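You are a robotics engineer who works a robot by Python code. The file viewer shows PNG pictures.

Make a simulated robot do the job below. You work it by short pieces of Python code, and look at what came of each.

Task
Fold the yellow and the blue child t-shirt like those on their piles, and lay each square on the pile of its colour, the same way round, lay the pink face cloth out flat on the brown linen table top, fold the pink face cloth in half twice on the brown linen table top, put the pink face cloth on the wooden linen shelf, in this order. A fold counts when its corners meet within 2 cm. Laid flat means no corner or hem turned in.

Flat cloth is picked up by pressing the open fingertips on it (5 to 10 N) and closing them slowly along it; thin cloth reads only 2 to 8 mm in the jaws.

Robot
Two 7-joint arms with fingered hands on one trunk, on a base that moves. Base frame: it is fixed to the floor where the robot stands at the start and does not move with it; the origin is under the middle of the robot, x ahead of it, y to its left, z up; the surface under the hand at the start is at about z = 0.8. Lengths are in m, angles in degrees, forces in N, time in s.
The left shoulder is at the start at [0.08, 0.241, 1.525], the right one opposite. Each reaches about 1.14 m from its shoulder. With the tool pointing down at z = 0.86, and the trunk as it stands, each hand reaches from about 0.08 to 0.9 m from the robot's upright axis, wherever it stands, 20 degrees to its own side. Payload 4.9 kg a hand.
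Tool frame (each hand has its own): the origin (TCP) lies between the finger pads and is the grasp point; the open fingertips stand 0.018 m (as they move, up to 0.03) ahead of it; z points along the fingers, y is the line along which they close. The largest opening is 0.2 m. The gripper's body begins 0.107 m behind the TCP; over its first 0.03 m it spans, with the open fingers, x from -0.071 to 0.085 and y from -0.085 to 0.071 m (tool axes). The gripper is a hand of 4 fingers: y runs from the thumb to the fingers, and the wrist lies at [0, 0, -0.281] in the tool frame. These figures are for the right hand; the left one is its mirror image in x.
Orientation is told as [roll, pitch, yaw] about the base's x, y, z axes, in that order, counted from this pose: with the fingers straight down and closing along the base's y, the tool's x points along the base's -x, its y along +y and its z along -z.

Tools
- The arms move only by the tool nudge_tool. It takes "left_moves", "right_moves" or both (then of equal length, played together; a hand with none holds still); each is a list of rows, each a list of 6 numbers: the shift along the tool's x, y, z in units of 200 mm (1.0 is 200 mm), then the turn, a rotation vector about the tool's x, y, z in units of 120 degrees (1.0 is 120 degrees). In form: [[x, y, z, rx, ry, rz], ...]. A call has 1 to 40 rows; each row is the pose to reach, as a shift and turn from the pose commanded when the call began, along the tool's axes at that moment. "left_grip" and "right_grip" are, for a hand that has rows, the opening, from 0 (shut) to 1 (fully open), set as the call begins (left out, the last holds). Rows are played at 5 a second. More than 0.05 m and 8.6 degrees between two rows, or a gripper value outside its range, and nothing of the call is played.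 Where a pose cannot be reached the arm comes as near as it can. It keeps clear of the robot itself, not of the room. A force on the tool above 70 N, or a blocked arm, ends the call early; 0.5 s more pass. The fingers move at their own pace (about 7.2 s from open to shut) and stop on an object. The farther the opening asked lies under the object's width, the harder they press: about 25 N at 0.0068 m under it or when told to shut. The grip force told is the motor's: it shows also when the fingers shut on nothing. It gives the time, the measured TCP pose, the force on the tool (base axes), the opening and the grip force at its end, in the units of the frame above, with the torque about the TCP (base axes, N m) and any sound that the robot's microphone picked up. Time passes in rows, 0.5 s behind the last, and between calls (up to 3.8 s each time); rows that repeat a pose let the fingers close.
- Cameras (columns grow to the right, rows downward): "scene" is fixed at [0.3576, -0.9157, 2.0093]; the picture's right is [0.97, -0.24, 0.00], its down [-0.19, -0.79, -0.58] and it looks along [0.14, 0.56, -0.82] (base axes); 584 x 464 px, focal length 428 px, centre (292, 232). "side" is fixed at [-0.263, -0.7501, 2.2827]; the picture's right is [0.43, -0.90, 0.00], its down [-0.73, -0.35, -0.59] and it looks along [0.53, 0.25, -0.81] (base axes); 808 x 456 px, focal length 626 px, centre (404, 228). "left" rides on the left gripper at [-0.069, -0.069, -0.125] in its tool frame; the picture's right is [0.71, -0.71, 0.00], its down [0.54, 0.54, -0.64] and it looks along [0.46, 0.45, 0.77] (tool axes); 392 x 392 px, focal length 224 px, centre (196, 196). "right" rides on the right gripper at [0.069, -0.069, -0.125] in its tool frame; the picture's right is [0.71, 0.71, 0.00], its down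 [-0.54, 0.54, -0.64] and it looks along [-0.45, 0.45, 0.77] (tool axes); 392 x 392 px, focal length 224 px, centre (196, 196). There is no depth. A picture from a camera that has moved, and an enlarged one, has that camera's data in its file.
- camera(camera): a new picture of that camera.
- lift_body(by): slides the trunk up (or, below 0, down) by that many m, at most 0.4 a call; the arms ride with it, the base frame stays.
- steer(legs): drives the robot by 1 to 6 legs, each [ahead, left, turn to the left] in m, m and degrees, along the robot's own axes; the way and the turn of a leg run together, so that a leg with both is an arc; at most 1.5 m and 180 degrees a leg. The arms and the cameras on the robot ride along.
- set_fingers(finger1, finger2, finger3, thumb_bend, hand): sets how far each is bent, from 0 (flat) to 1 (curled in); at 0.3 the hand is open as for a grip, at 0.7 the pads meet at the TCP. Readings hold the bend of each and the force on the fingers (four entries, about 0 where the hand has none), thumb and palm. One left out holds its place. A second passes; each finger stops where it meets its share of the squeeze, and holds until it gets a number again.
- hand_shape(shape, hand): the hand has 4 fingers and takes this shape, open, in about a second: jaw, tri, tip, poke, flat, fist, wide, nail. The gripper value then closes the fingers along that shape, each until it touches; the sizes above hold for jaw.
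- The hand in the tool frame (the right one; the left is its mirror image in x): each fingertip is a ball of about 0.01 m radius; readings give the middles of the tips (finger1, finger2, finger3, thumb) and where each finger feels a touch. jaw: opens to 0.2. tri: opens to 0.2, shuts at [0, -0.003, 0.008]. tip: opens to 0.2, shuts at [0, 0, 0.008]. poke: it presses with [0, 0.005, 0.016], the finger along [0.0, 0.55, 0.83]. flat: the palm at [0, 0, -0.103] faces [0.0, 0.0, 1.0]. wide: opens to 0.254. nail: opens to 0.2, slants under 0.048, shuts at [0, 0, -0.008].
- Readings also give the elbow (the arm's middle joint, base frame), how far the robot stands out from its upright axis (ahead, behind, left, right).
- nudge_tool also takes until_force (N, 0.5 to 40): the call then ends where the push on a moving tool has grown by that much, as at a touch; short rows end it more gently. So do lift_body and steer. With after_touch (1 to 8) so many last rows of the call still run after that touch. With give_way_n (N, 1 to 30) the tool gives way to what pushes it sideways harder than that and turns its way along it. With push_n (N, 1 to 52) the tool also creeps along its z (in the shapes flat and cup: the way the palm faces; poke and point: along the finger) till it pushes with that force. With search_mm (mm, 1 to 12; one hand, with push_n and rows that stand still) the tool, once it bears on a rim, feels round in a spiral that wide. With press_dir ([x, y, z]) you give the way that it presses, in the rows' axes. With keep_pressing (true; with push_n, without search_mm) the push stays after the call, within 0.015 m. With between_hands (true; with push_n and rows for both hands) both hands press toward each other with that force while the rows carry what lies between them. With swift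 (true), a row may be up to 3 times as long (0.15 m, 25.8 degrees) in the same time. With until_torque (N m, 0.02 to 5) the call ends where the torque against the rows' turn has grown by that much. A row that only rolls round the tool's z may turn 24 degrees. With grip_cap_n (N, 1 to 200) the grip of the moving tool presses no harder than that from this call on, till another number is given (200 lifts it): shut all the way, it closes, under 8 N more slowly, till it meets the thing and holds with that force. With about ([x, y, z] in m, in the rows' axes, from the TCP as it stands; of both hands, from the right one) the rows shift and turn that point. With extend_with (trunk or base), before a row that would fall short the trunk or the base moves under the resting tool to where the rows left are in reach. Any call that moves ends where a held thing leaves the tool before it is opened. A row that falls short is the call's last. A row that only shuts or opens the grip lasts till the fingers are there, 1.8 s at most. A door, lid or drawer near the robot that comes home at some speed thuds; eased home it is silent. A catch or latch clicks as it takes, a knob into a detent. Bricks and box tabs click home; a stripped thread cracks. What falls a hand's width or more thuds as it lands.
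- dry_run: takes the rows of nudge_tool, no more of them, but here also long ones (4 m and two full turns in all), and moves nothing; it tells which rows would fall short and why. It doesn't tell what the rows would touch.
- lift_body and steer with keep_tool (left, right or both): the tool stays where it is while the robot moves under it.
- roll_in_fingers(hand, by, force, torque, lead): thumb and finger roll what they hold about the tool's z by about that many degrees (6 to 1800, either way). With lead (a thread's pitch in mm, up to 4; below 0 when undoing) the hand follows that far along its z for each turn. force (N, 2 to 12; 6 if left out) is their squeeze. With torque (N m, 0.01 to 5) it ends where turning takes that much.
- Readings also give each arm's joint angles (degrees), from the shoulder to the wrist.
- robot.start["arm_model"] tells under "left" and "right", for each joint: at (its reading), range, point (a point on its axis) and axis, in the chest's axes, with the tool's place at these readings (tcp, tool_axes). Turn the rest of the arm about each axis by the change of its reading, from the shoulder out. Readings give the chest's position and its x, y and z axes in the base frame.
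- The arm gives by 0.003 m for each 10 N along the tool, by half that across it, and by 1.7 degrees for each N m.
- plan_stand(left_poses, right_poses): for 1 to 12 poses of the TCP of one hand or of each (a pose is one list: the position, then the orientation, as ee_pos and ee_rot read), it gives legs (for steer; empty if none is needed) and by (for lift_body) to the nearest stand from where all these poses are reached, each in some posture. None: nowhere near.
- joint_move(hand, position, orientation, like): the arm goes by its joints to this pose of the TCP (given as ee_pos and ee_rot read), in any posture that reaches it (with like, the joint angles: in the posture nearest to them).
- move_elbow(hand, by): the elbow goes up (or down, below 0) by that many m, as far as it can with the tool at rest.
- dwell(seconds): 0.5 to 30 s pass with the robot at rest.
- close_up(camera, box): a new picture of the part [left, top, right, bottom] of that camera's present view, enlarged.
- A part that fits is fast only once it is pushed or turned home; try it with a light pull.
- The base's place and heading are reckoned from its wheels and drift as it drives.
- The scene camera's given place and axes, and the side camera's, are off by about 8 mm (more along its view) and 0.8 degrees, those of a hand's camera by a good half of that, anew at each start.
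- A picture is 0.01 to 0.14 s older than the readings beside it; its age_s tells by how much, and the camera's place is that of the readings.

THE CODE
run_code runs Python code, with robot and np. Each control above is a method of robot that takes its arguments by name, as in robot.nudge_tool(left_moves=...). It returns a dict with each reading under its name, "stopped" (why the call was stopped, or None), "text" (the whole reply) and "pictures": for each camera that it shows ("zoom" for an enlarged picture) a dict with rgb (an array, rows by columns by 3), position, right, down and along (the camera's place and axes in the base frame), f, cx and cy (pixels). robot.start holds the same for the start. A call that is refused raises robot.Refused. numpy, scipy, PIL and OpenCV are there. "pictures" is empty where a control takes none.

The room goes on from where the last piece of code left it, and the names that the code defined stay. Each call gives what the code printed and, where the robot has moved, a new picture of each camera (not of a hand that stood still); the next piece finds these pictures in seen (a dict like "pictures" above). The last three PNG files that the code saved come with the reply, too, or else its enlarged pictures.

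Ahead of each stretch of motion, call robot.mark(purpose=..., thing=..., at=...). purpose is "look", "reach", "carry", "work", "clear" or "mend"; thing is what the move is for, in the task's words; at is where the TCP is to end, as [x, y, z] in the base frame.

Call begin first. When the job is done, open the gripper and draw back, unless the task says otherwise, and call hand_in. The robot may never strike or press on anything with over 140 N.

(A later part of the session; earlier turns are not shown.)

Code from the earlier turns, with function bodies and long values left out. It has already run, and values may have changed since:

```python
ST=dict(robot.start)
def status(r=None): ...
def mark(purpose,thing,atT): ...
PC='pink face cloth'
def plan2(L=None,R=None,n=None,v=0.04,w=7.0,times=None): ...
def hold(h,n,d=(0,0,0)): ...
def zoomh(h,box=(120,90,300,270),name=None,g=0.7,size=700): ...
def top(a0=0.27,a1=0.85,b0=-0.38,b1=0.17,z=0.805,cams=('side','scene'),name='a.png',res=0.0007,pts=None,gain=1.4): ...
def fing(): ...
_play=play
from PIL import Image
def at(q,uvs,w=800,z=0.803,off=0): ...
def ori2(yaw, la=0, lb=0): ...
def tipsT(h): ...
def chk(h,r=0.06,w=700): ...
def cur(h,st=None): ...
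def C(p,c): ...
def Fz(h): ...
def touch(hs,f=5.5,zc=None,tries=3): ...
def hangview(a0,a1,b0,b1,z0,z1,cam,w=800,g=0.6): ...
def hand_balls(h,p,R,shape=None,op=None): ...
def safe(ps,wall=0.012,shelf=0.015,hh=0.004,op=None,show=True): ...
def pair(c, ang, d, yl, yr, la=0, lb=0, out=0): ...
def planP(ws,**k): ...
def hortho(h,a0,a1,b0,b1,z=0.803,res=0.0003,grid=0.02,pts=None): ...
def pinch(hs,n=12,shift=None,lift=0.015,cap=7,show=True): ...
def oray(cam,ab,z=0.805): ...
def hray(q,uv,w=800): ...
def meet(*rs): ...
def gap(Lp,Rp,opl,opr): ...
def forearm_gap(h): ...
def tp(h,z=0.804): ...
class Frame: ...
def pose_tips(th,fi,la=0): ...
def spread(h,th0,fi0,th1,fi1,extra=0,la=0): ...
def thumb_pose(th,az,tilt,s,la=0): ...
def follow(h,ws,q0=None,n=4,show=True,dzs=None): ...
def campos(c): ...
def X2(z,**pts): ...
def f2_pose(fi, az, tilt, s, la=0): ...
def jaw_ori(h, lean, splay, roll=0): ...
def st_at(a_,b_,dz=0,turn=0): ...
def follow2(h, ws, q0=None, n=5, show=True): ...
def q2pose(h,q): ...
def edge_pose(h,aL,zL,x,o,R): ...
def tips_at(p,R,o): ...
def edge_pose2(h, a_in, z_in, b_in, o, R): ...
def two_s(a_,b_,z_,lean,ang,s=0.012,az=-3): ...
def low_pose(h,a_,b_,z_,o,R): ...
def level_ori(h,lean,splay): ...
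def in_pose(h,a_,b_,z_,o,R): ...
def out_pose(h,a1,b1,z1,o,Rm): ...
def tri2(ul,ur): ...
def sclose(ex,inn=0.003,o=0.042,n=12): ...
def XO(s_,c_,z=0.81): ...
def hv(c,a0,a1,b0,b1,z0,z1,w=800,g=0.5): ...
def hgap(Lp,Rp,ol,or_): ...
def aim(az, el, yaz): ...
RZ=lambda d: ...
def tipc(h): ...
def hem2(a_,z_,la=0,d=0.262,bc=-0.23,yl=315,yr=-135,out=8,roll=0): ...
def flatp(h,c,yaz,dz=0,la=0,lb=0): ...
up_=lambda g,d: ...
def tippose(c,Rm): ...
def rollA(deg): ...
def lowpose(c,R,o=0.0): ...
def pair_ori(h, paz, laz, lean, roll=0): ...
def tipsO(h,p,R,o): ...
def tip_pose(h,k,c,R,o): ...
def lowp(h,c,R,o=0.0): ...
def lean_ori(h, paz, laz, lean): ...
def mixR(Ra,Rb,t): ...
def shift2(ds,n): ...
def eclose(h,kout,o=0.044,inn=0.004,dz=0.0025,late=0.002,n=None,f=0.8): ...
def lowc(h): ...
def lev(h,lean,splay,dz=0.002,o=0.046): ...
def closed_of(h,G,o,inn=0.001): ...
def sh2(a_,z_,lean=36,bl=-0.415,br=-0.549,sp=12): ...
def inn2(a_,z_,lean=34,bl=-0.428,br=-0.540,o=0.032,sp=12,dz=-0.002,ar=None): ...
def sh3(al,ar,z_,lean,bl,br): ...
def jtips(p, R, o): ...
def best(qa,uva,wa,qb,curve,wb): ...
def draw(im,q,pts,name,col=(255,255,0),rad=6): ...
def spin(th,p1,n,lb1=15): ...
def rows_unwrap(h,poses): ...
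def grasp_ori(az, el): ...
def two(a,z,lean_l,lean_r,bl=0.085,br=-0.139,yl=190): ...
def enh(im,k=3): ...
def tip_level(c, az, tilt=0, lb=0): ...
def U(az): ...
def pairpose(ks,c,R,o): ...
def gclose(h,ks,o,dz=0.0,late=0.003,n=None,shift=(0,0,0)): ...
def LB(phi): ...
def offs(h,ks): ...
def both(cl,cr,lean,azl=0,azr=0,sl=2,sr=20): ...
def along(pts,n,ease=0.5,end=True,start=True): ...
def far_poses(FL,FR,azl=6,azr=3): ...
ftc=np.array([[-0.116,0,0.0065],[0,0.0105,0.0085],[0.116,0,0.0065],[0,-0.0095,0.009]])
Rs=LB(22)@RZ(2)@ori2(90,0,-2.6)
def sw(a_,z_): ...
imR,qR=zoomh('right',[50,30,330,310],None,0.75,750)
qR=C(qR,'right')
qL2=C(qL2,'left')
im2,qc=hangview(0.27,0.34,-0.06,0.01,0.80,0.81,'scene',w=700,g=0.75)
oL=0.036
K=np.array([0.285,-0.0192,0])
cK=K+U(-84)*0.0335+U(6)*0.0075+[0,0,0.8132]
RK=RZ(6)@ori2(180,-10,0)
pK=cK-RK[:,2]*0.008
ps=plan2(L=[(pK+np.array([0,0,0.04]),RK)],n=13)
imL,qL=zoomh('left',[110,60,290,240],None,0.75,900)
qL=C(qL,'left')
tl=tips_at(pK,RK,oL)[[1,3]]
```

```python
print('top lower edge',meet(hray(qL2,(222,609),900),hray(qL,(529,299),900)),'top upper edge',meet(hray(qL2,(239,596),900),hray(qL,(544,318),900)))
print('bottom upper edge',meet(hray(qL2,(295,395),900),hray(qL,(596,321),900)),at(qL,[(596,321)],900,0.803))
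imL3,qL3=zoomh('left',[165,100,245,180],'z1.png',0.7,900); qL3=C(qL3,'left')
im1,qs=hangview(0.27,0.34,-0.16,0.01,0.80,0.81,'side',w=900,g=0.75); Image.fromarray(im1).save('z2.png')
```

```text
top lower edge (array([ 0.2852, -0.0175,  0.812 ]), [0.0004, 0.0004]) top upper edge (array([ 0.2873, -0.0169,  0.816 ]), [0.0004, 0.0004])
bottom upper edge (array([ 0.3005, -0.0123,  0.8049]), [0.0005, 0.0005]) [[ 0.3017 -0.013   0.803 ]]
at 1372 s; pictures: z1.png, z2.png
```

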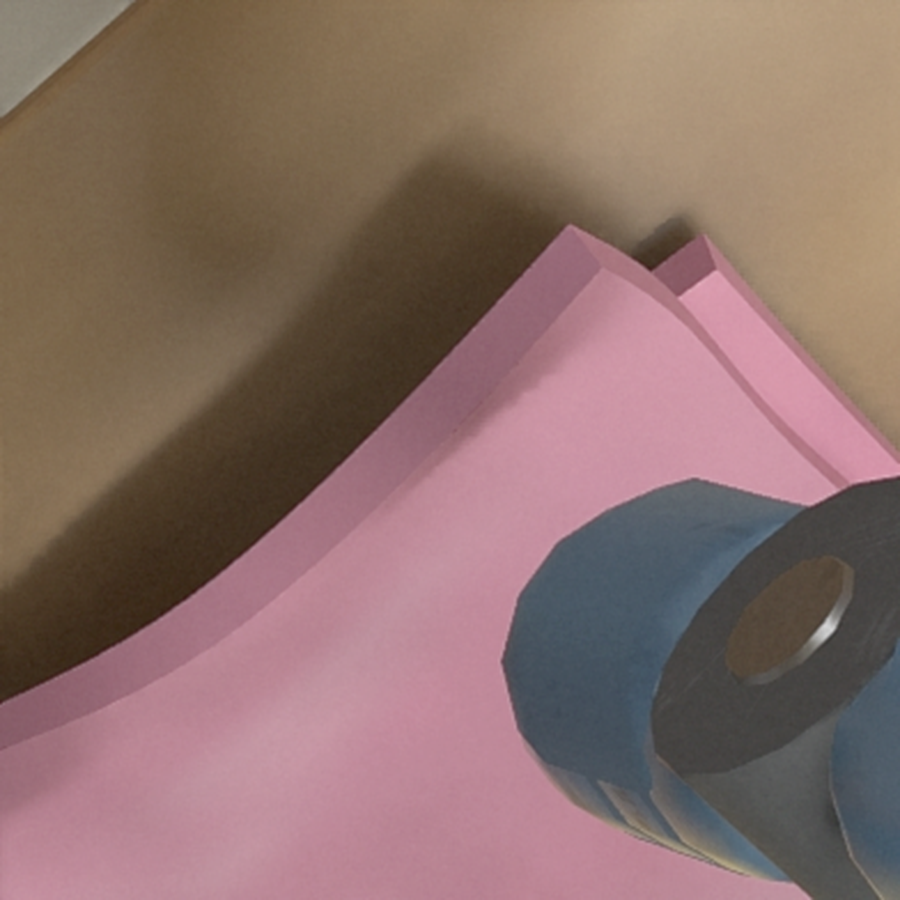

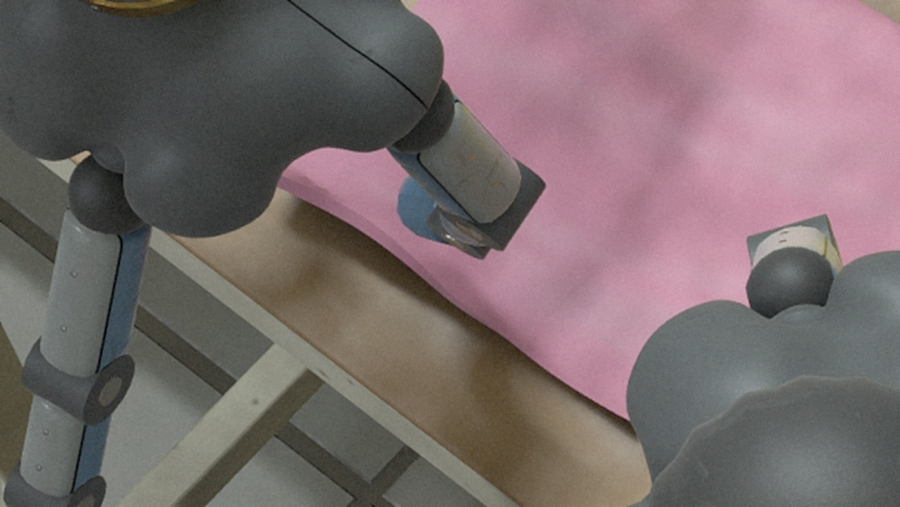

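```python
pK=pK+np.array([-0.0005,0.0015,0]); p0,_=cur('left')
_play({'left':[(p0+(pK-p0)*t,RK) for t in(0.35,0.65,0.87,1,1)]},check=False,show=False)
ok=touch(['left'],5.5); print(ok,Fz('left'),tipsT('left')[[1,3]].round(4))
p0,R0_=cur('left'); ll=[(p0+U(-84)*0.016*min(1,(k+1)/6),R0_) for k in range(11)]
_play({'left':ll},lg=0,check=False,grip_cap_n=8,show=False); fing()
_play({'left':hold('left',4,(0.006,-0.002,0.025))},check=False); fing()
imL,qL=zoomh('left',[110,60,310,260],'z1.png',0.75,900); qL=C(qL,'left')
im2,qc=hangview(0.26,0.48,-0.32,0.04,0.80,0.85,'scene',w=1000,g=0.75); Image.fromarray(im2).save('z2.png')
```

```text
t 1374.6 stopped None {}
  left [ 0.2938 -0.0505  0.8219] z [ 0.18  0.02 -0.98] y [ 0.1  -0.99  0.  ] F [-1.6 -0.8  6. ] w 0.0347 gf 0.1 q [  40   55 -106  119   41  -94   -2] el [0.15 0.33 1.09]
  right [ 0.2888 -0.259   0.9041] z [ 0.32  0.34 -0.88] y [-0.8   0.6  -0.06] F [-1.9  0.3 -0.4] w 0.0301 gf 0.1 q [  73   74 -117  136   47  -58  -71] el [ 0.01 -0.74  1.22]
True 6.0 [[ 0.2976 -0.077   0.8141]
 [ 0.2922 -0.0235  0.814 ]]
  left ff [0.0, 0.0, 0.1, 0.1, 0.1, 0.1] tips [[-127, 0, 1], [0, 9, 9], [128, 0, 1], [0, -12, 8]]
  right ff [0.1, 0.1, 0.0, 0.1, 0.1, 0.1] tips [[25, 0, 8], [0, 24, 8], [-25, 0, 7], [0, -25, 8]]
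t 1378.4 stopped None {}
  left [ 0.3011 -0.0683  0.8451] z [ 0.18  0.02 -0.98] y [ 0.1  -0.99  0.  ] F [ 0.2  2.2 -0.8] w 0.0 gf 8.2 q [  36   55 -102  119   43  -97   -1] el [0.17 0.32 1.1 ]
  right [ 0.2889 -0.259   0.9042] z [ 0.32  0.34 -0.88] y [-0.8   0.6  -0.06] F [-1.9  0.3 -0.4] w 0.0301 gf 0.1 q [  73   74 -117  136   47  -58  -71] el [ 0.01 -0.74  1.22]
  left ff [0.0, 0.0, 0.0, 0.0, 0.0, 0.0] tips [[-115, 0, 6], [0, 9, 10], [116, -1, 6], [0, -12, 8]]
  right ff [0.1, 0.1, 0.0, 0.1, 0.1, 0.1] tips [[25, 0, 8], [0, 24, 8], [-25, 0, 7], [0, -25, 8]]
at 1378 s; pictures: scene, left, side, z1.png, z2.png
```

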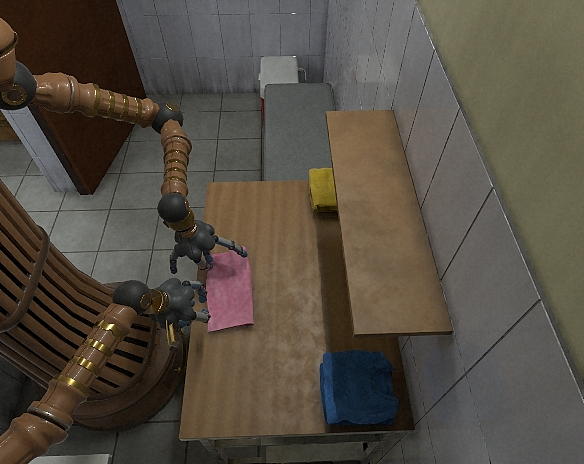

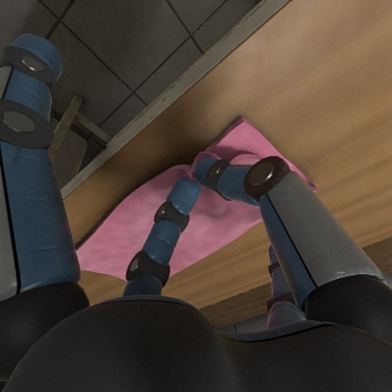

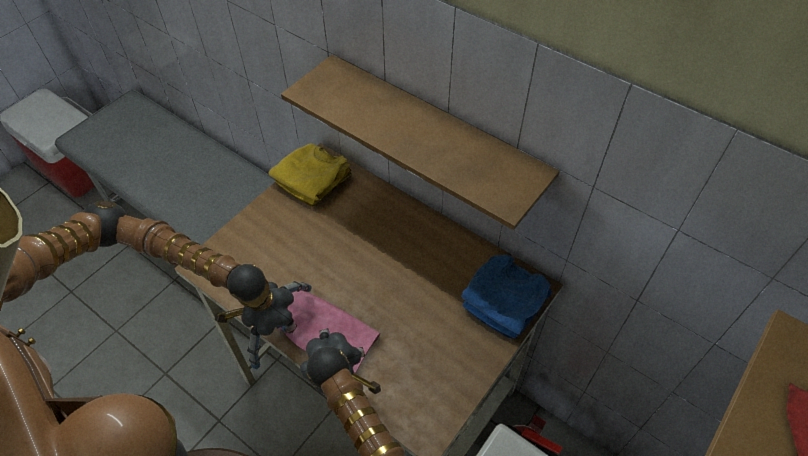

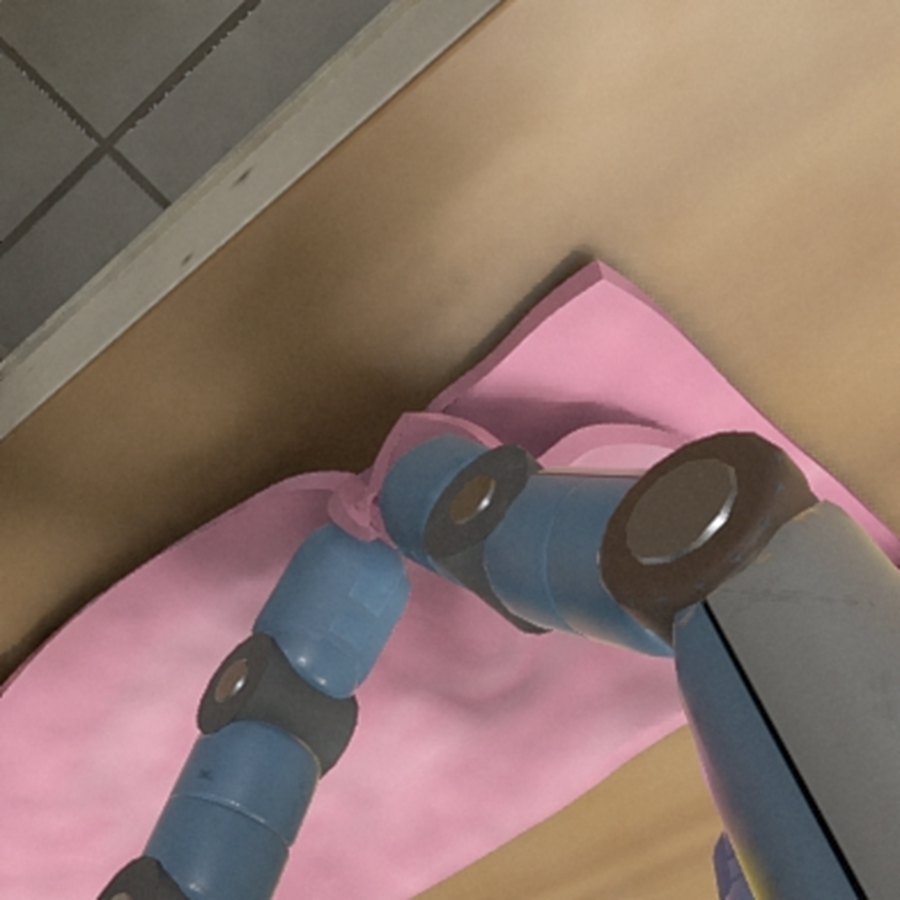

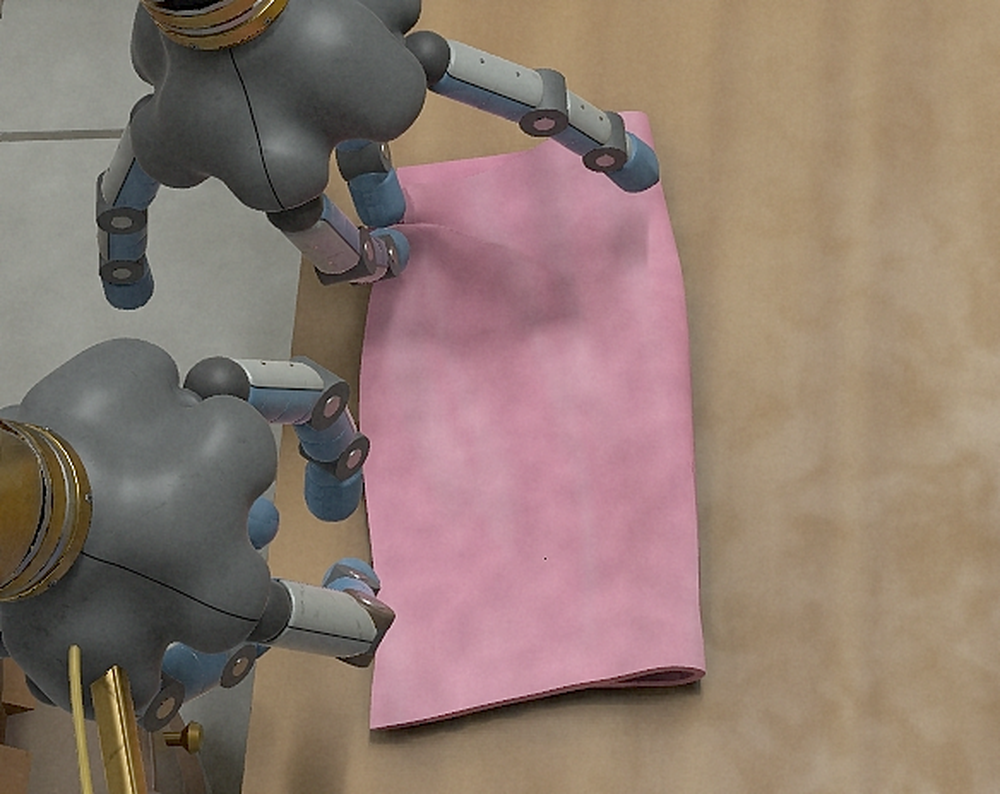

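```python
print('bottom',at(qL,[(604,280),(455,410),(760,420)],900,0.804).tolist())
p0,R0_=cur('left')
R1=RZ(6)@ori2(180,2,0)
wp=[(np.array([0.335,-0.080,0.878])-mixR(R0_,R1,0.5)[:,2]*0.009,mixR(R0_,R1,0.5)),(np.array([0.378,-0.095,0.895])-R1[:,2]*0.009,R1)]
ps=plan2(L=wp,n=9); safe(ps,op=0.003); mark('mend',PC,wp[-1][0]); _play(ps); fing()
imL,qL=zoomh('left',[100,40,340,280],'z1.png',0.75,900); qL=C(qL,'left')
top(0.25,0.50,-0.32,0.08,z=0.804,res=0.0005,gain=1.2)
```

```text
bottom [[0.3038, -0.0173, 0.804], [0.3077, -0.0525, 0.804], [0.353, -0.0087, 0.804]]
left 9 rows; wall gap 0.339 shelf gap 0.243 zmin 0.825
hand-hand gap 0.051
t 1380.7 stopped None {}
  left [ 0.3788 -0.094   0.9045] z [-0.03 -0.01 -1.  ] y [ 0.11 -0.99  0.  ] F [-2.1 -0.3 -0.6] w 0.0 gf 7.7 q [  26   60  -86  102   63 -100  -11] el [0.22 0.27 1.14]
  right [ 0.2889 -0.2589  0.9043] z [ 0.32  0.34 -0.88] y [-0.8   0.6  -0.06] F [-2.   0.3  0. ] w 0.0301 gf 0.0 q [  73   74 -117  136   47  -58  -71] el [ 0.01 -0.74  1.22]
  left ff [0.0, 0.0, 0.0, 0.0, 0.1, 0.0] tips [[-115, 0, 6], [0, 9, 10], [115, 0, 6], [0, -12, 8]]
  right ff [0.1, 0.0, 0.1, 0.0, 0.0, 0.0] tips [[25, 0, 8], [0, 24, 8], [-25, 0, 7], [0, -25, 8]]
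at 1381 s; pictures: scene, left, side, z1.png, a.png
```

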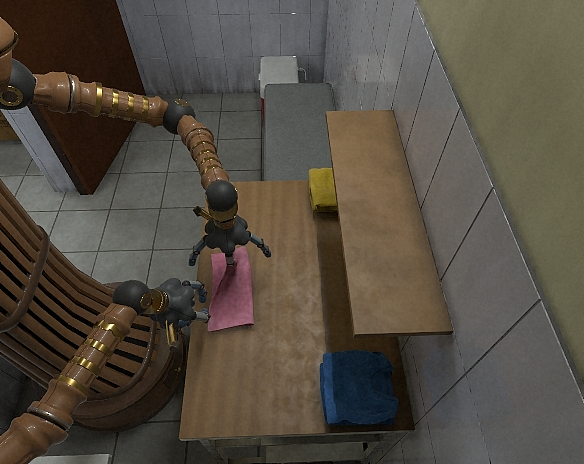

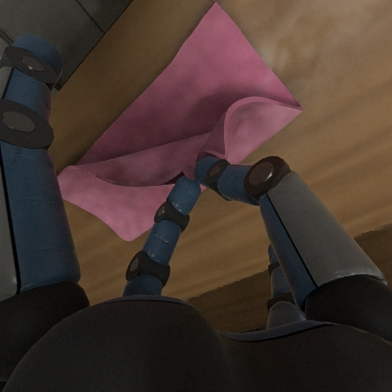

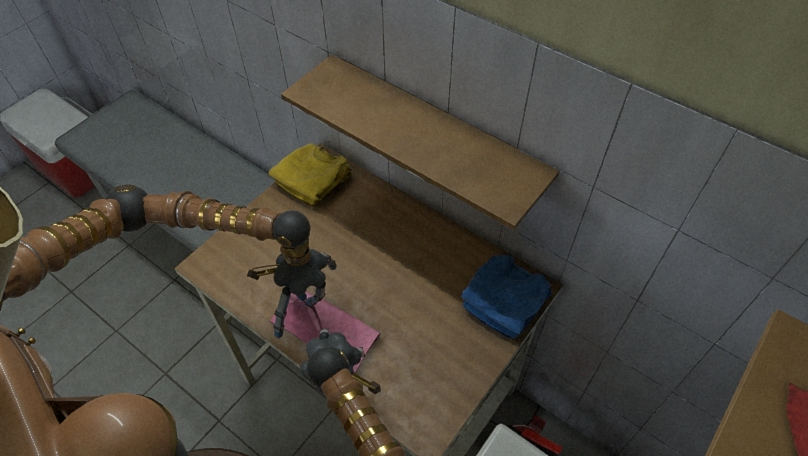

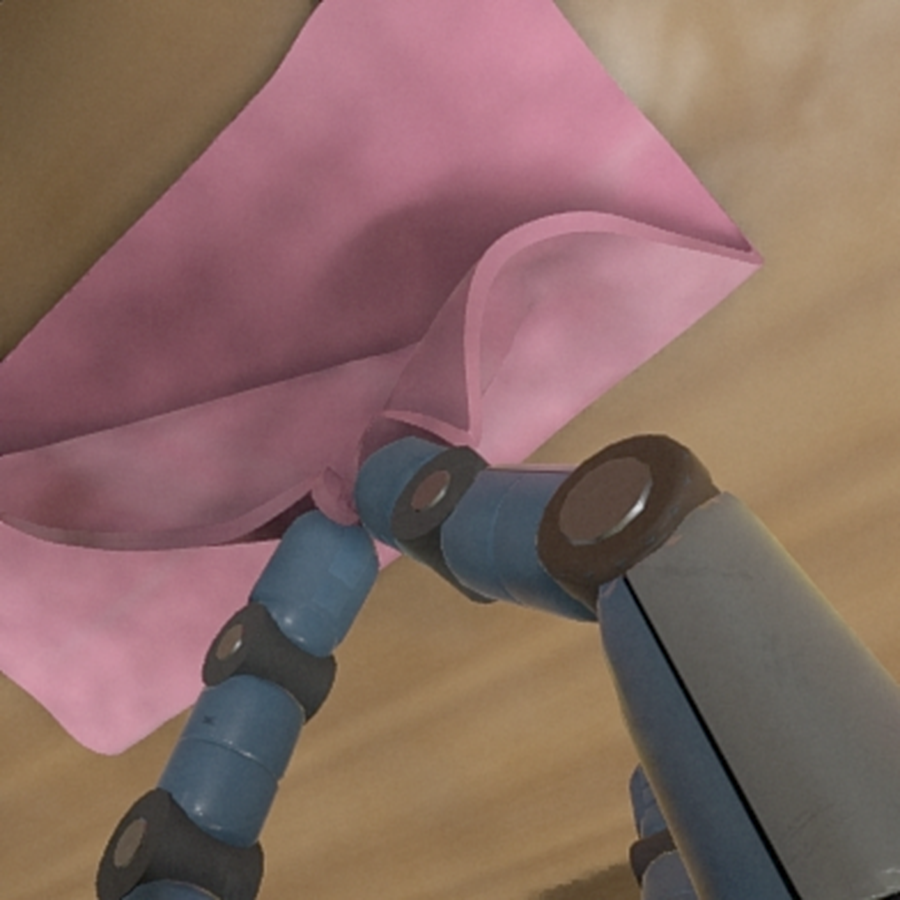

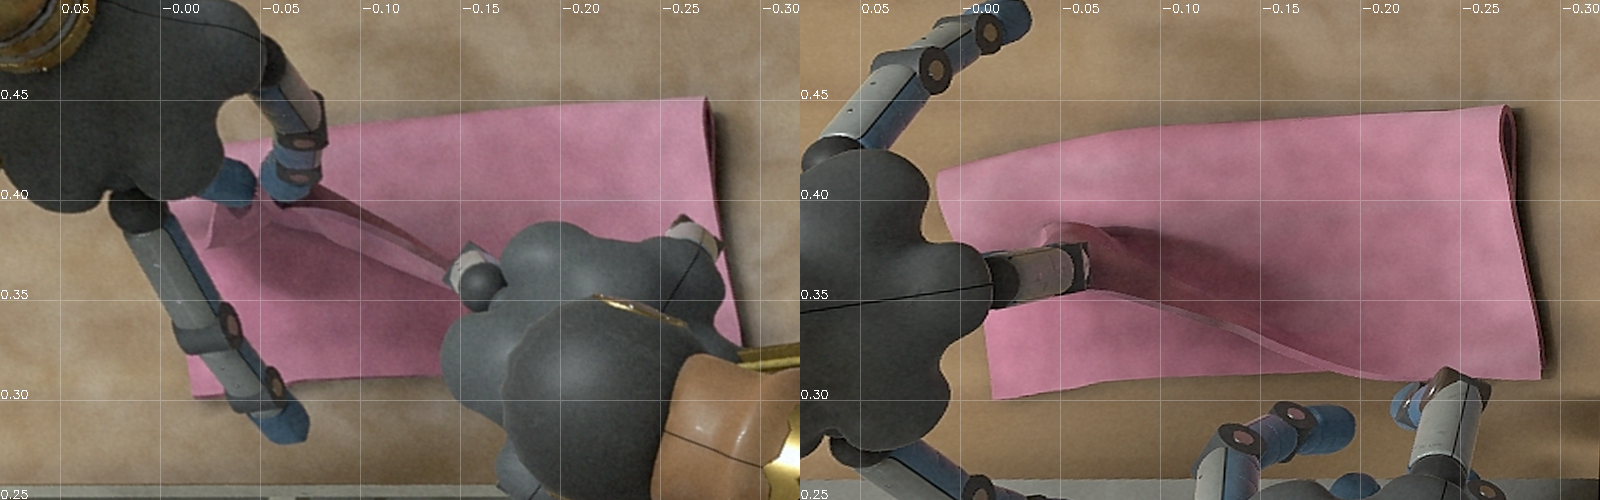

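```python
p0,R0_=cur('left'); R2=RZ(6)@ori2(180,-10,0)
pts=[((0.360,-0.087,0.888),0.2),((0.342,-0.081,0.875),0.45),((0.326,-0.075,0.860),0.7),((0.313,-0.070,0.846),0.9),((0.303,-0.067,0.834),1),((0.297,-0.065,0.827),1),((0.297,-0.065,0.824),1),
     ((0.302,-0.0645,0.824),1),((0.308,-0.064,0.824),1),((0.314,-0.0635,0.824),1),((0.319,-0.063,0.823),1),((0.320,-0.063,0.821),1)]
L=[(np.array(c)-mixR(R0_,R2,t)[:,2]*0.009,mixR(R0_,R2,t)) for c,t in pts]
mark('mend',PC,L[-1][0]); _play({'left':L}); fing()
imL,qL=zoomh('left',[120,60,340,280],'z1.png',0.75,900); qL=C(qL,'left')
top(0.25,0.50,-0.32,0.08,z=0.804,res=0.0005,gain=1.2)
```

```text
t 1383.5 stopped None {}
  left [ 0.3176 -0.0635  0.83  ] z [ 0.17  0.02 -0.99] y [ 0.11 -0.99 -0.  ] F [-1.9  1.2  0.3] w 0.0 gf 8.0 q [  36   55 -102  115   43  -95   -3] el [0.17 0.32 1.1 ]
  right [ 0.2889 -0.259   0.9042] z [ 0.32  0.34 -0.88] y [-0.8   0.6  -0.06] F [-2.1  0.1  0.5] w 0.0301 gf 0.1 q [  73   74 -117  136   47  -58  -71] el [ 0.01 -0.74  1.22]
  left ff [0.0, 0.1, 0.0, 0.0, 0.0, 0.0] tips [[-115, 0, 6], [0, 9, 10], [115, 0, 6], [0, -12, 8]]
  right ff [0.0, 0.1, 0.0, 0.0, 0.0, 0.0] tips [[25, 0, 8], [0, 24, 8], [-25, 0, 7], [0, -25, 8]]
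at 1383 s; pictures: scene, left, side, z1.png, a.png
```

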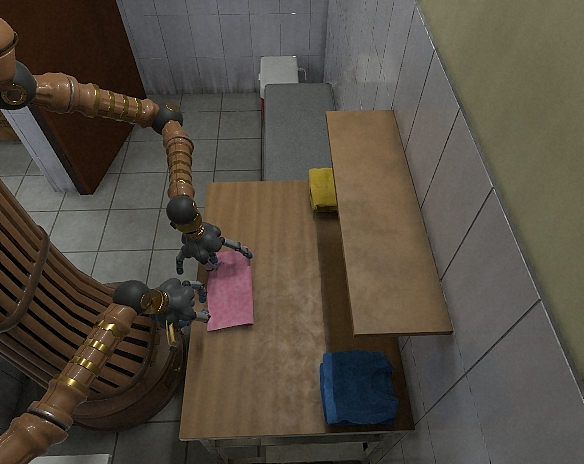

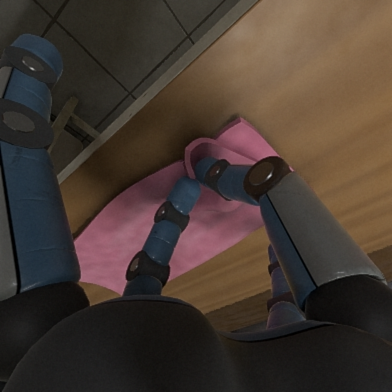

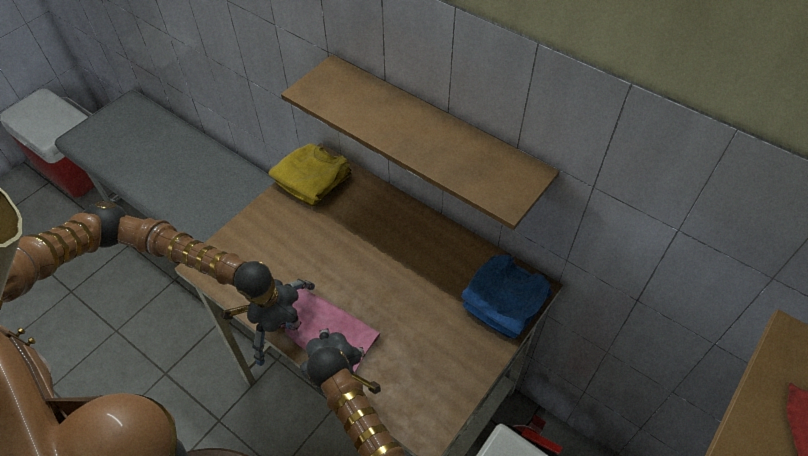

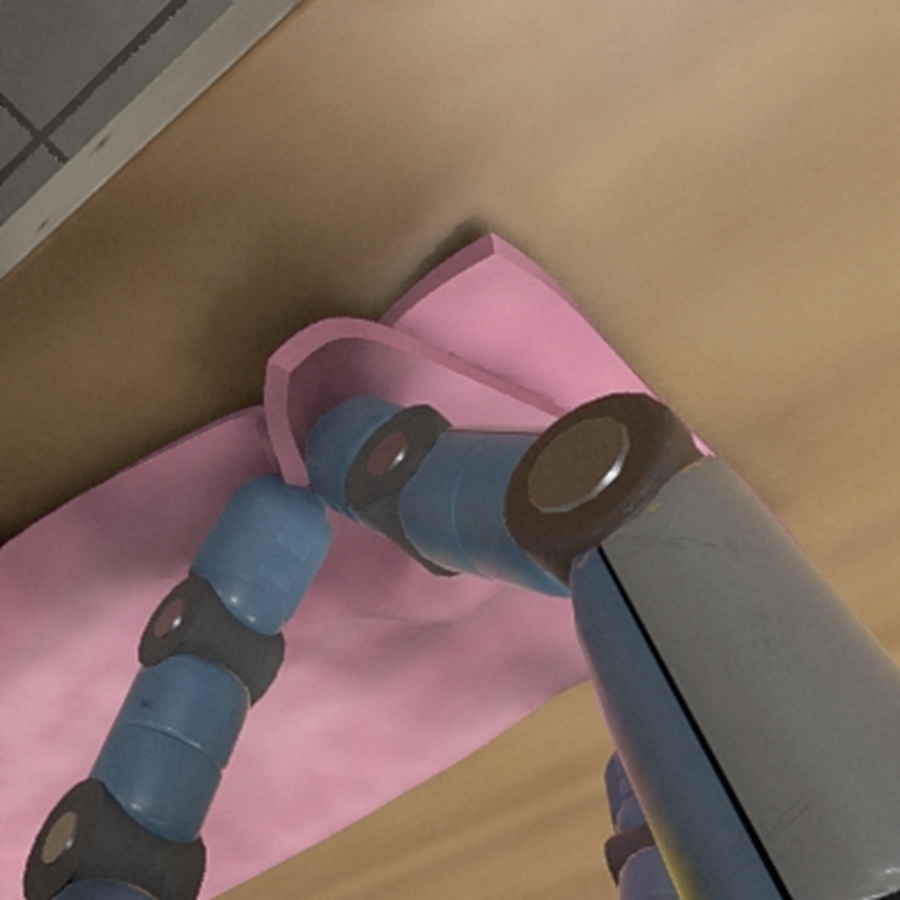

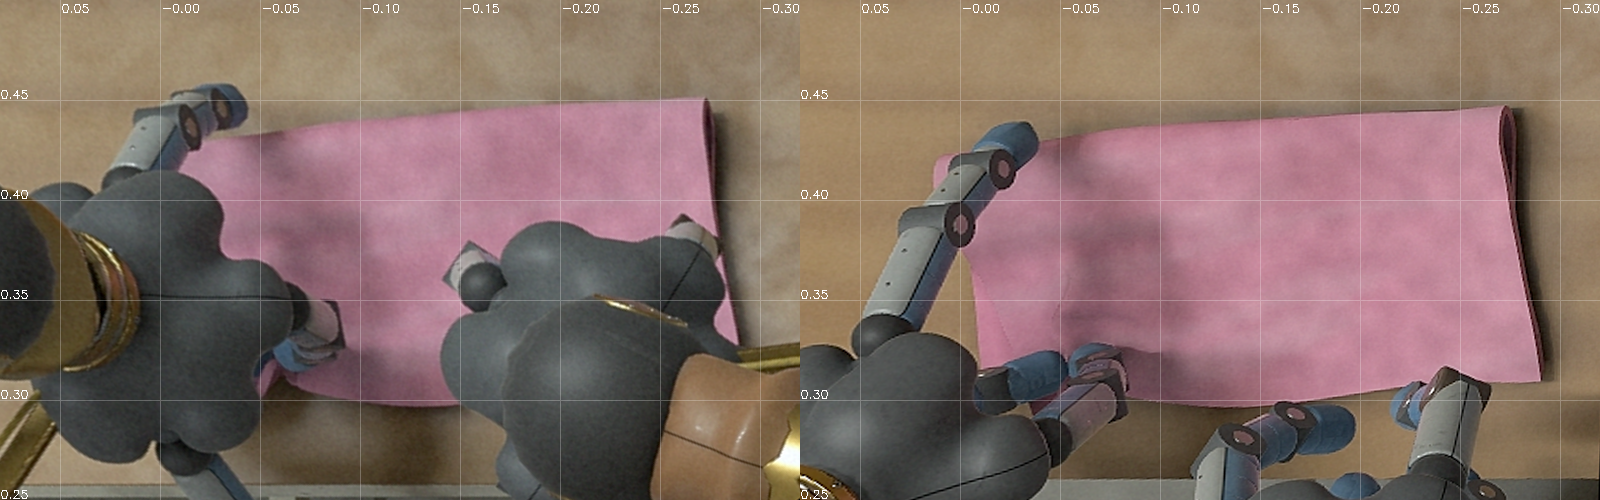

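```python
ft=np.array(ST['left_fingertips']); oc=ft[[1,3]].mean(0)
def PL(c,yaw,lean): 
    R=RZ(yaw)@ori2(180,lean,0); return (np.array(c,float)-R@oc,R)
seq=[((0.312,-0.0635,0.824),9,-10),((0.302,-0.064,0.826),14,-9),((0.294,-0.065,0.827),19,-6),((0.291,-0.065,0.827),20,-1),((0.291,-0.065,0.827),20,2.8),((0.292,-0.065,0.827),20,4.2)]
seq+=[((0.292+d,-0.065+0.1*d,0.827),20,4.2) for d in(0.003,0.008,0.013,0.018,0.022,0.024)]
L=[PL(*s) for s in seq]
print([(L[k][0]+ft@L[k][1].T)[[0,2]].round(4).tolist() for k in(5,-1)])
mark('mend',PC,L[-1][0]); _play({'left':L}); fing()
imL,qL=zoomh('left',[120,60,340,280],'z1.png',0.75,900); qL=C(qL,'left')
top(0.25,0.50,-0.32,0.08,z=0.804,res=0.0005,gain=1.2)
```

```text
[[[0.1856, -0.1058, 0.8387], [0.4009, -0.027, 0.8215]], [[0.2096, -0.1034, 0.8387], [0.4249, -0.0246, 0.8215]]]
t 1386.1 stopped None {}
  left [ 0.3176 -0.0643  0.8356] z [-0.07 -0.02 -1.  ] y [ 0.34 -0.94  0.  ] F [-1.7  1.  -1.4] w 0.0 gf 7.9 q [ 35  51 -92 108  56 -99   1] el [0.16 0.3  1.08]
  right [ 0.2889 -0.259   0.9042] z [ 0.32  0.34 -0.88] y [-0.8   0.6  -0.06] F [-2.1  0.2  0.5] w 0.0301 gf 0.1 q [  73   74 -117  136   47  -58  -71] el [ 0.01 -0.74  1.22]
  left ff [0.0, 0.1, 0.1, 0.0, 0.1, 0.0] tips [[-115, 0, 6], [0, 9, 10], [115, 0, 6], [0, -12, 8]]
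  right ff [0.1, 0.1, 0.0, 0.0, 0.0, 0.1] tips [[25, 0, 8], [0, 24, 8], [-25, 0, 7], [0, -25, 8]]
at 1386 s; pictures: scene, left, side, z1.png, a.png
```

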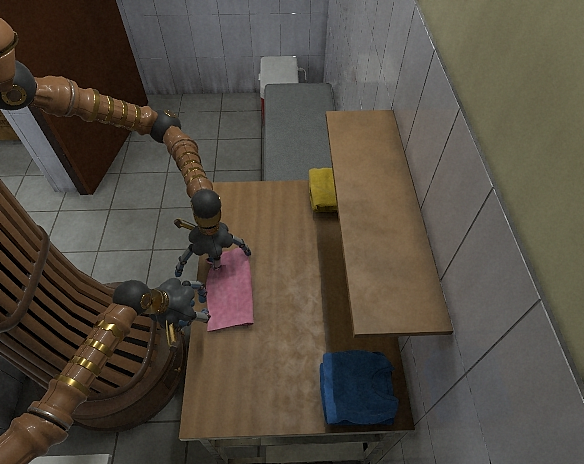

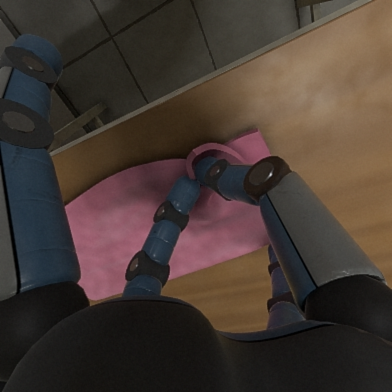

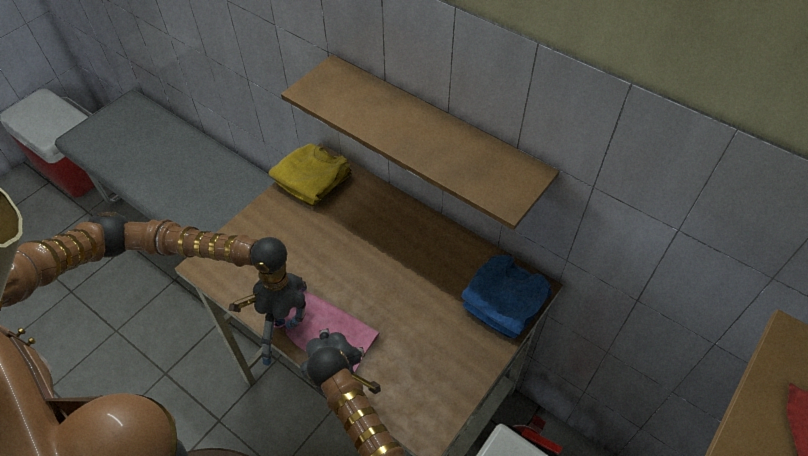

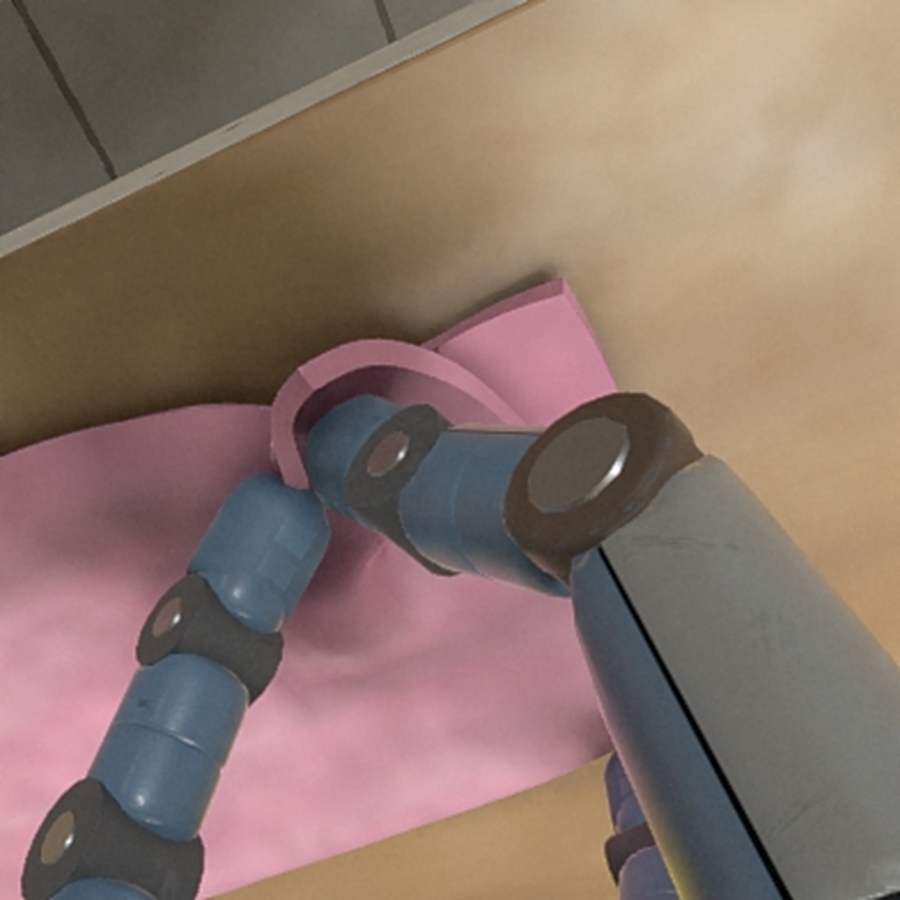

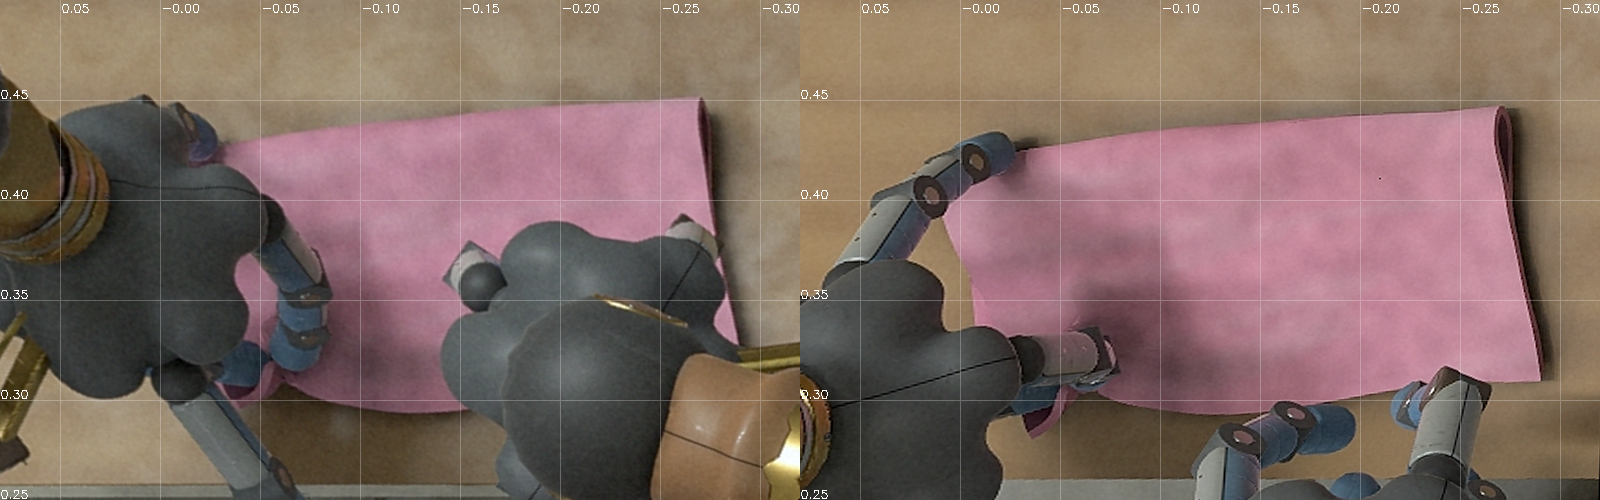

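```python
status()
print(cur('left')); print(tipsT('left'))
```

```text
  left [ 0.3176 -0.0643  0.8356] z [-0.07 -0.02 -1.  ] y [ 0.34 -0.94  0.  ] F [-1.7  1.  -1.4] w 0.0 gf 7.9 q [ 35  51 -92 108  56 -99   1] el [0.16 0.3  1.08]
  right [ 0.2889 -0.259   0.9042] z [ 0.32  0.34 -0.88] y [-0.8   0.6  -0.06] F [-2.1  0.2  0.5] w 0.0301 gf 0.1 q [  73   74 -117  136   47  -58  -71] el [ 0.01 -0.74  1.22]
(array([ 0.31758911, -0.06429471,  0.8356    ]), array([[ 0.93740358,  0.34202014, -0.06554964],
       [ 0.341187  , -0.93969262, -0.02385812],
       [-0.06975647,  0.        , -0.99756405]]))
[[ 0.20987285 -0.10403231  0.83801471]
 [ 0.31969726 -0.07321142  0.82605129]
 [ 0.42522546 -0.0252247   0.82167843]
 [ 0.31285362 -0.05324815  0.82742695]]
at 1386 s; pictures: none, as the robot has not moved
```

```python
qs=top(0.24,0.48,-0.33,0.05,z=0.805,res=0.0005)
imL,qL=zoomh('left',(60,60,340,340),'b.png',g=0.7,size=900)
imR,qR=zoomh('right',(0,0,392,392),'c.png',g=0.7,size=900)
```

```text
at 1386 s; pictures: a.png, b.png, c.png
```

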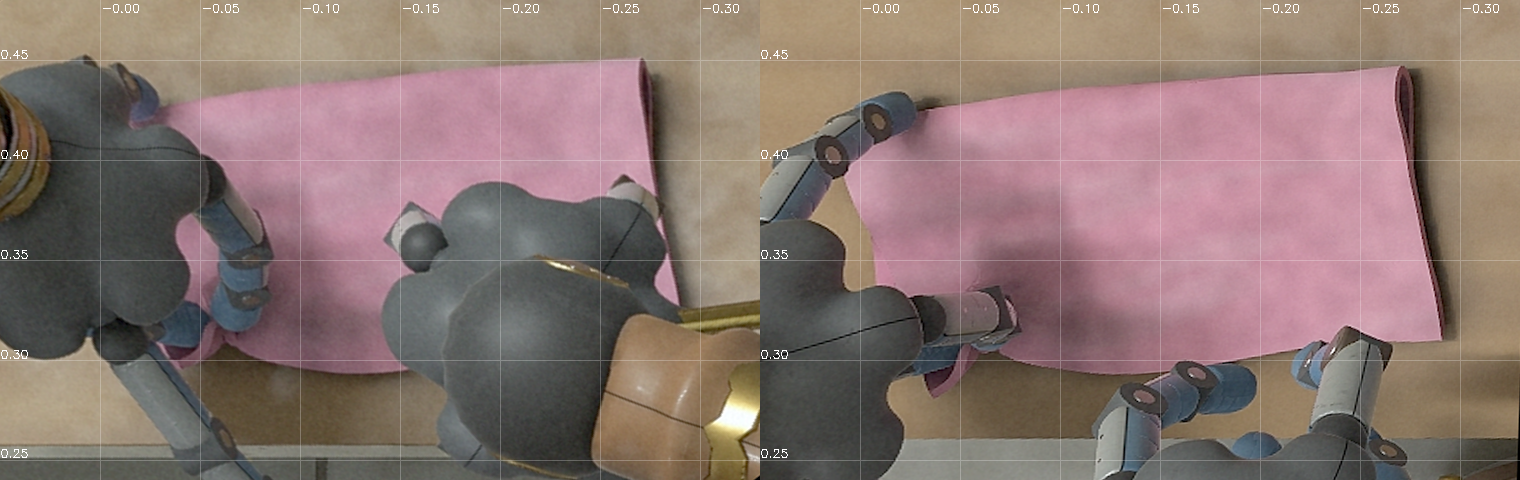

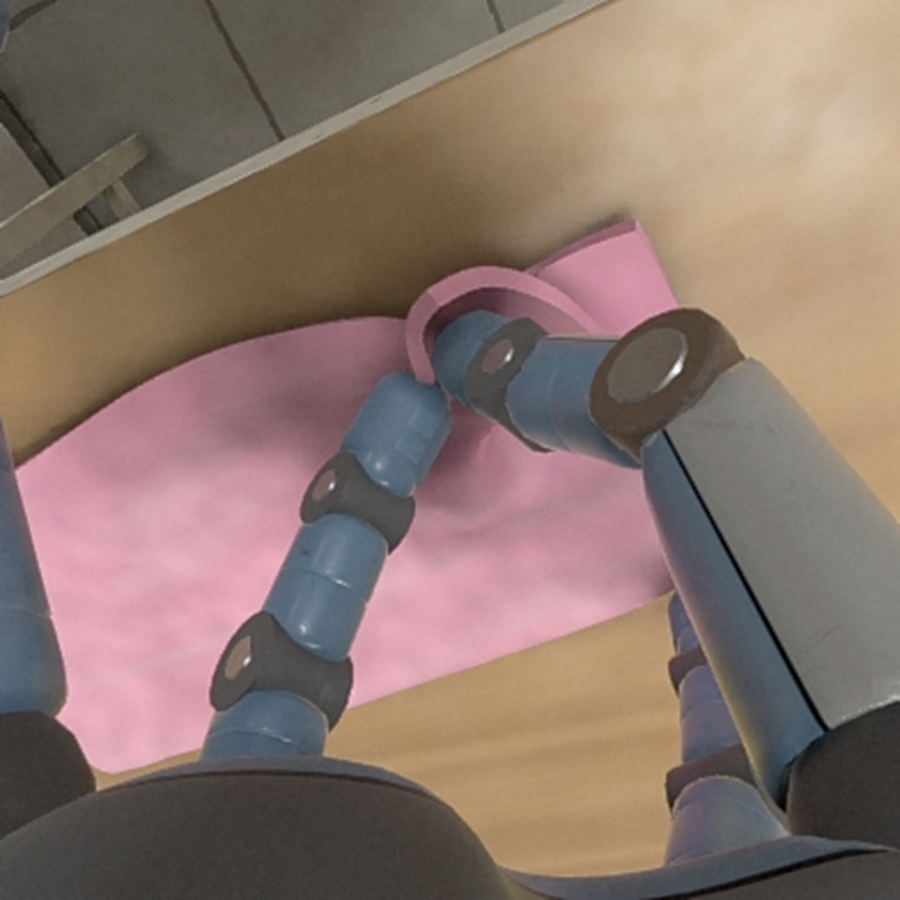

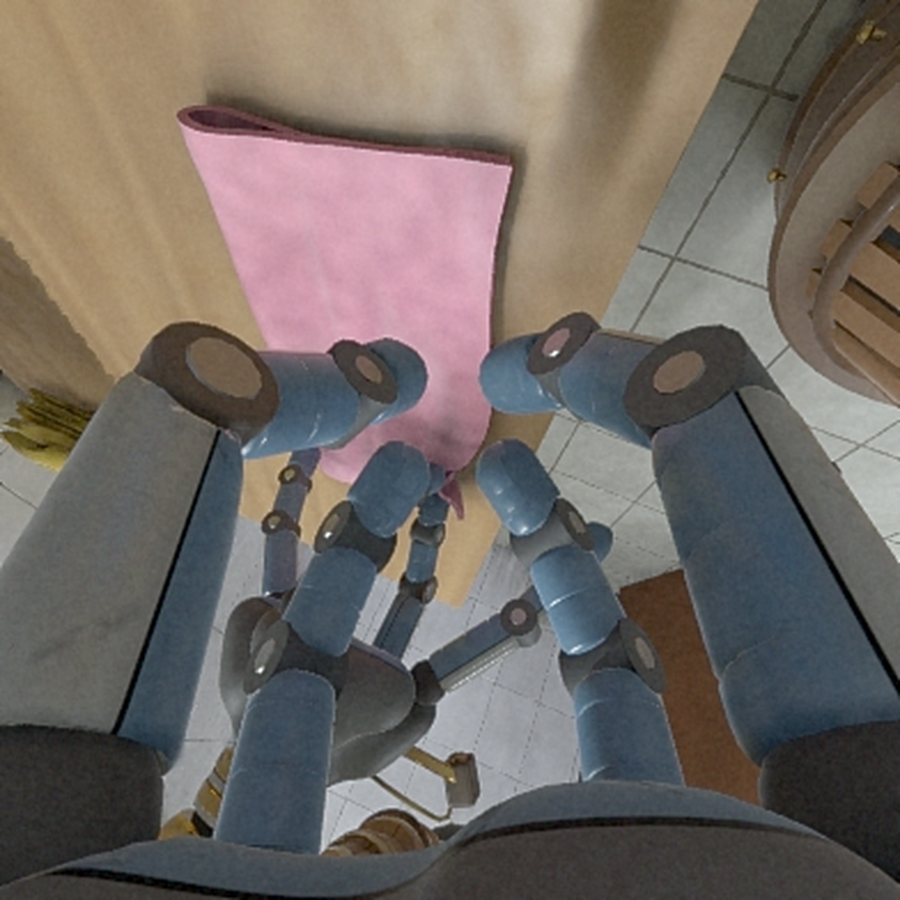

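```python
print(oc)
fing()
```

```text
[-0.00025 -0.00145  0.0089 ]
  left ff [0.0, 0.1, 0.1, 0.0, 0.1, 0.0] tips [[-115, 0, 6], [0, 9, 10], [115, 0, 6], [0, -12, 8]]
  right ff [0.1, 0.1, 0.0, 0.0, 0.0, 0.1] tips [[25, 0, 8], [0, 24, 8], [-25, 0, 7], [0, -25, 8]]
at 1386 s; pictures: none, as the robot has not moved
```

```python
def PLb(c,yaw,lean,side=0):
    R=RZ(yaw)@ori2(180,lean,side); return (np.array(c,float)-R@oc,R)
def lowpose(c,R,o):
    # right jaw: the mean of the two lowest tips at c
    t=tips_at(np.zeros(3),R,o); k=np.argsort(t[:,2])[:2]; return (np.array(c,float)-t[k].mean(0),R)
for yawL,leanL,sideL in [(15,-20,0),(20,-25,0),(20,-30,0),(30,-25,0),(30,-30,0),(20,-25,8)]:
    Lp=PLb((0.315,-0.064,0.8165),yawL,leanL,sideL)
    Pb,rb=hand_balls('left',*Lp,op=0.002)
    out=[]
    for lb_,ln in [(0,30),(0,36),(-10,33),(10,35)]:
        Rr=LB(lb_)@lean_ori('right',90,-90,ln)
        g=[hgap(Lp,lowpose((a,b,0.818),Rr,0.012),0.002,0.012) for a,b in[(0.35,-0.085),(0.355,-0.075),(0.38,-0.07),(0.41,-0.06),(0.45,-0.05)]]
        out.append(np.round(g,3).tolist())
    print(yawL,leanL,sideL,out)
Rr=lean_ori('right',90,-90,33); print(tips_at(*lowpose((0.355,-0.075,0.818),Rr,0.012),0.012))
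print(cur('right')[1]); print(Rr)
```

```text
15 -20 0 [[-0.032, -0.032, -0.017, -0.014, -0.019], [-0.022, -0.025, -0.009, -0.01, -0.016], [-0.017, -0.019, -0.008, -0.016, -0.021], [-0.037, -0.043, -0.028, -0.014, -0.011]]
20 -25 0 [[-0.026, -0.024, -0.011, -0.009, -0.019], [-0.019, -0.02, -0.007, -0.001, -0.012], [-0.017, -0.02, -0.008, -0.008, -0.021], [-0.04, -0.043, -0.023, -0.004, -0.005]]
20 -30 0 [[-0.015, -0.019, -0.009, -0.01, -0.017], [-0.012, -0.016, -0.006, -0.002, -0.009], [-0.018, -0.022, -0.005, -0.009, -0.016], [-0.034, -0.035, -0.013, -0.0, -0.003]]
30 -25 0 [[-0.034, -0.03, -0.018, -0.003, -0.006], [-0.029, -0.028, -0.015, 0.005, -0.002], [-0.013, -0.018, -0.016, -0.001, -0.007], [-0.051, -0.053, -0.03, -0.004, 0.004]]
30 -30 0 [[-0.023, -0.021, -0.018, -0.004, -0.004], [-0.021, -0.018, -0.015, 0.004, 0.001], [-0.015, -0.019, -0.016, -0.0, -0.004], [-0.046, -0.044, -0.02, 0.001, 0.005]]
20 -25 8 [[-0.01, -0.013, -0.004, -0.0, -0.011], [-0.011, -0.009, -0.001, 0.008, -0.006], [-0.011, -0.015, -0.0, -0.002, -0.016], [-0.037, -0.027, -0.008, 0.002, 0.003]]
[[ 0.34368629 -0.075       0.818     ]
 [ 0.34368629 -0.05602305  0.83032377]
 [ 0.36631371 -0.05602305  0.83032377]
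 [ 0.36631371 -0.075       0.818     ]]
[[-0.50990106 -0.79809277  0.32101221]
 [-0.72283083  0.59982443  0.34311259]
 [-0.46638664 -0.05708405 -0.88273717]]
[[-0.70710678 -0.70710678 -0.        ]
 [-0.59302965  0.59302965  0.54463904]
 [-0.38511795  0.38511795 -0.83867057]]
at 1386 s; pictures: none, as the robot has not moved
```

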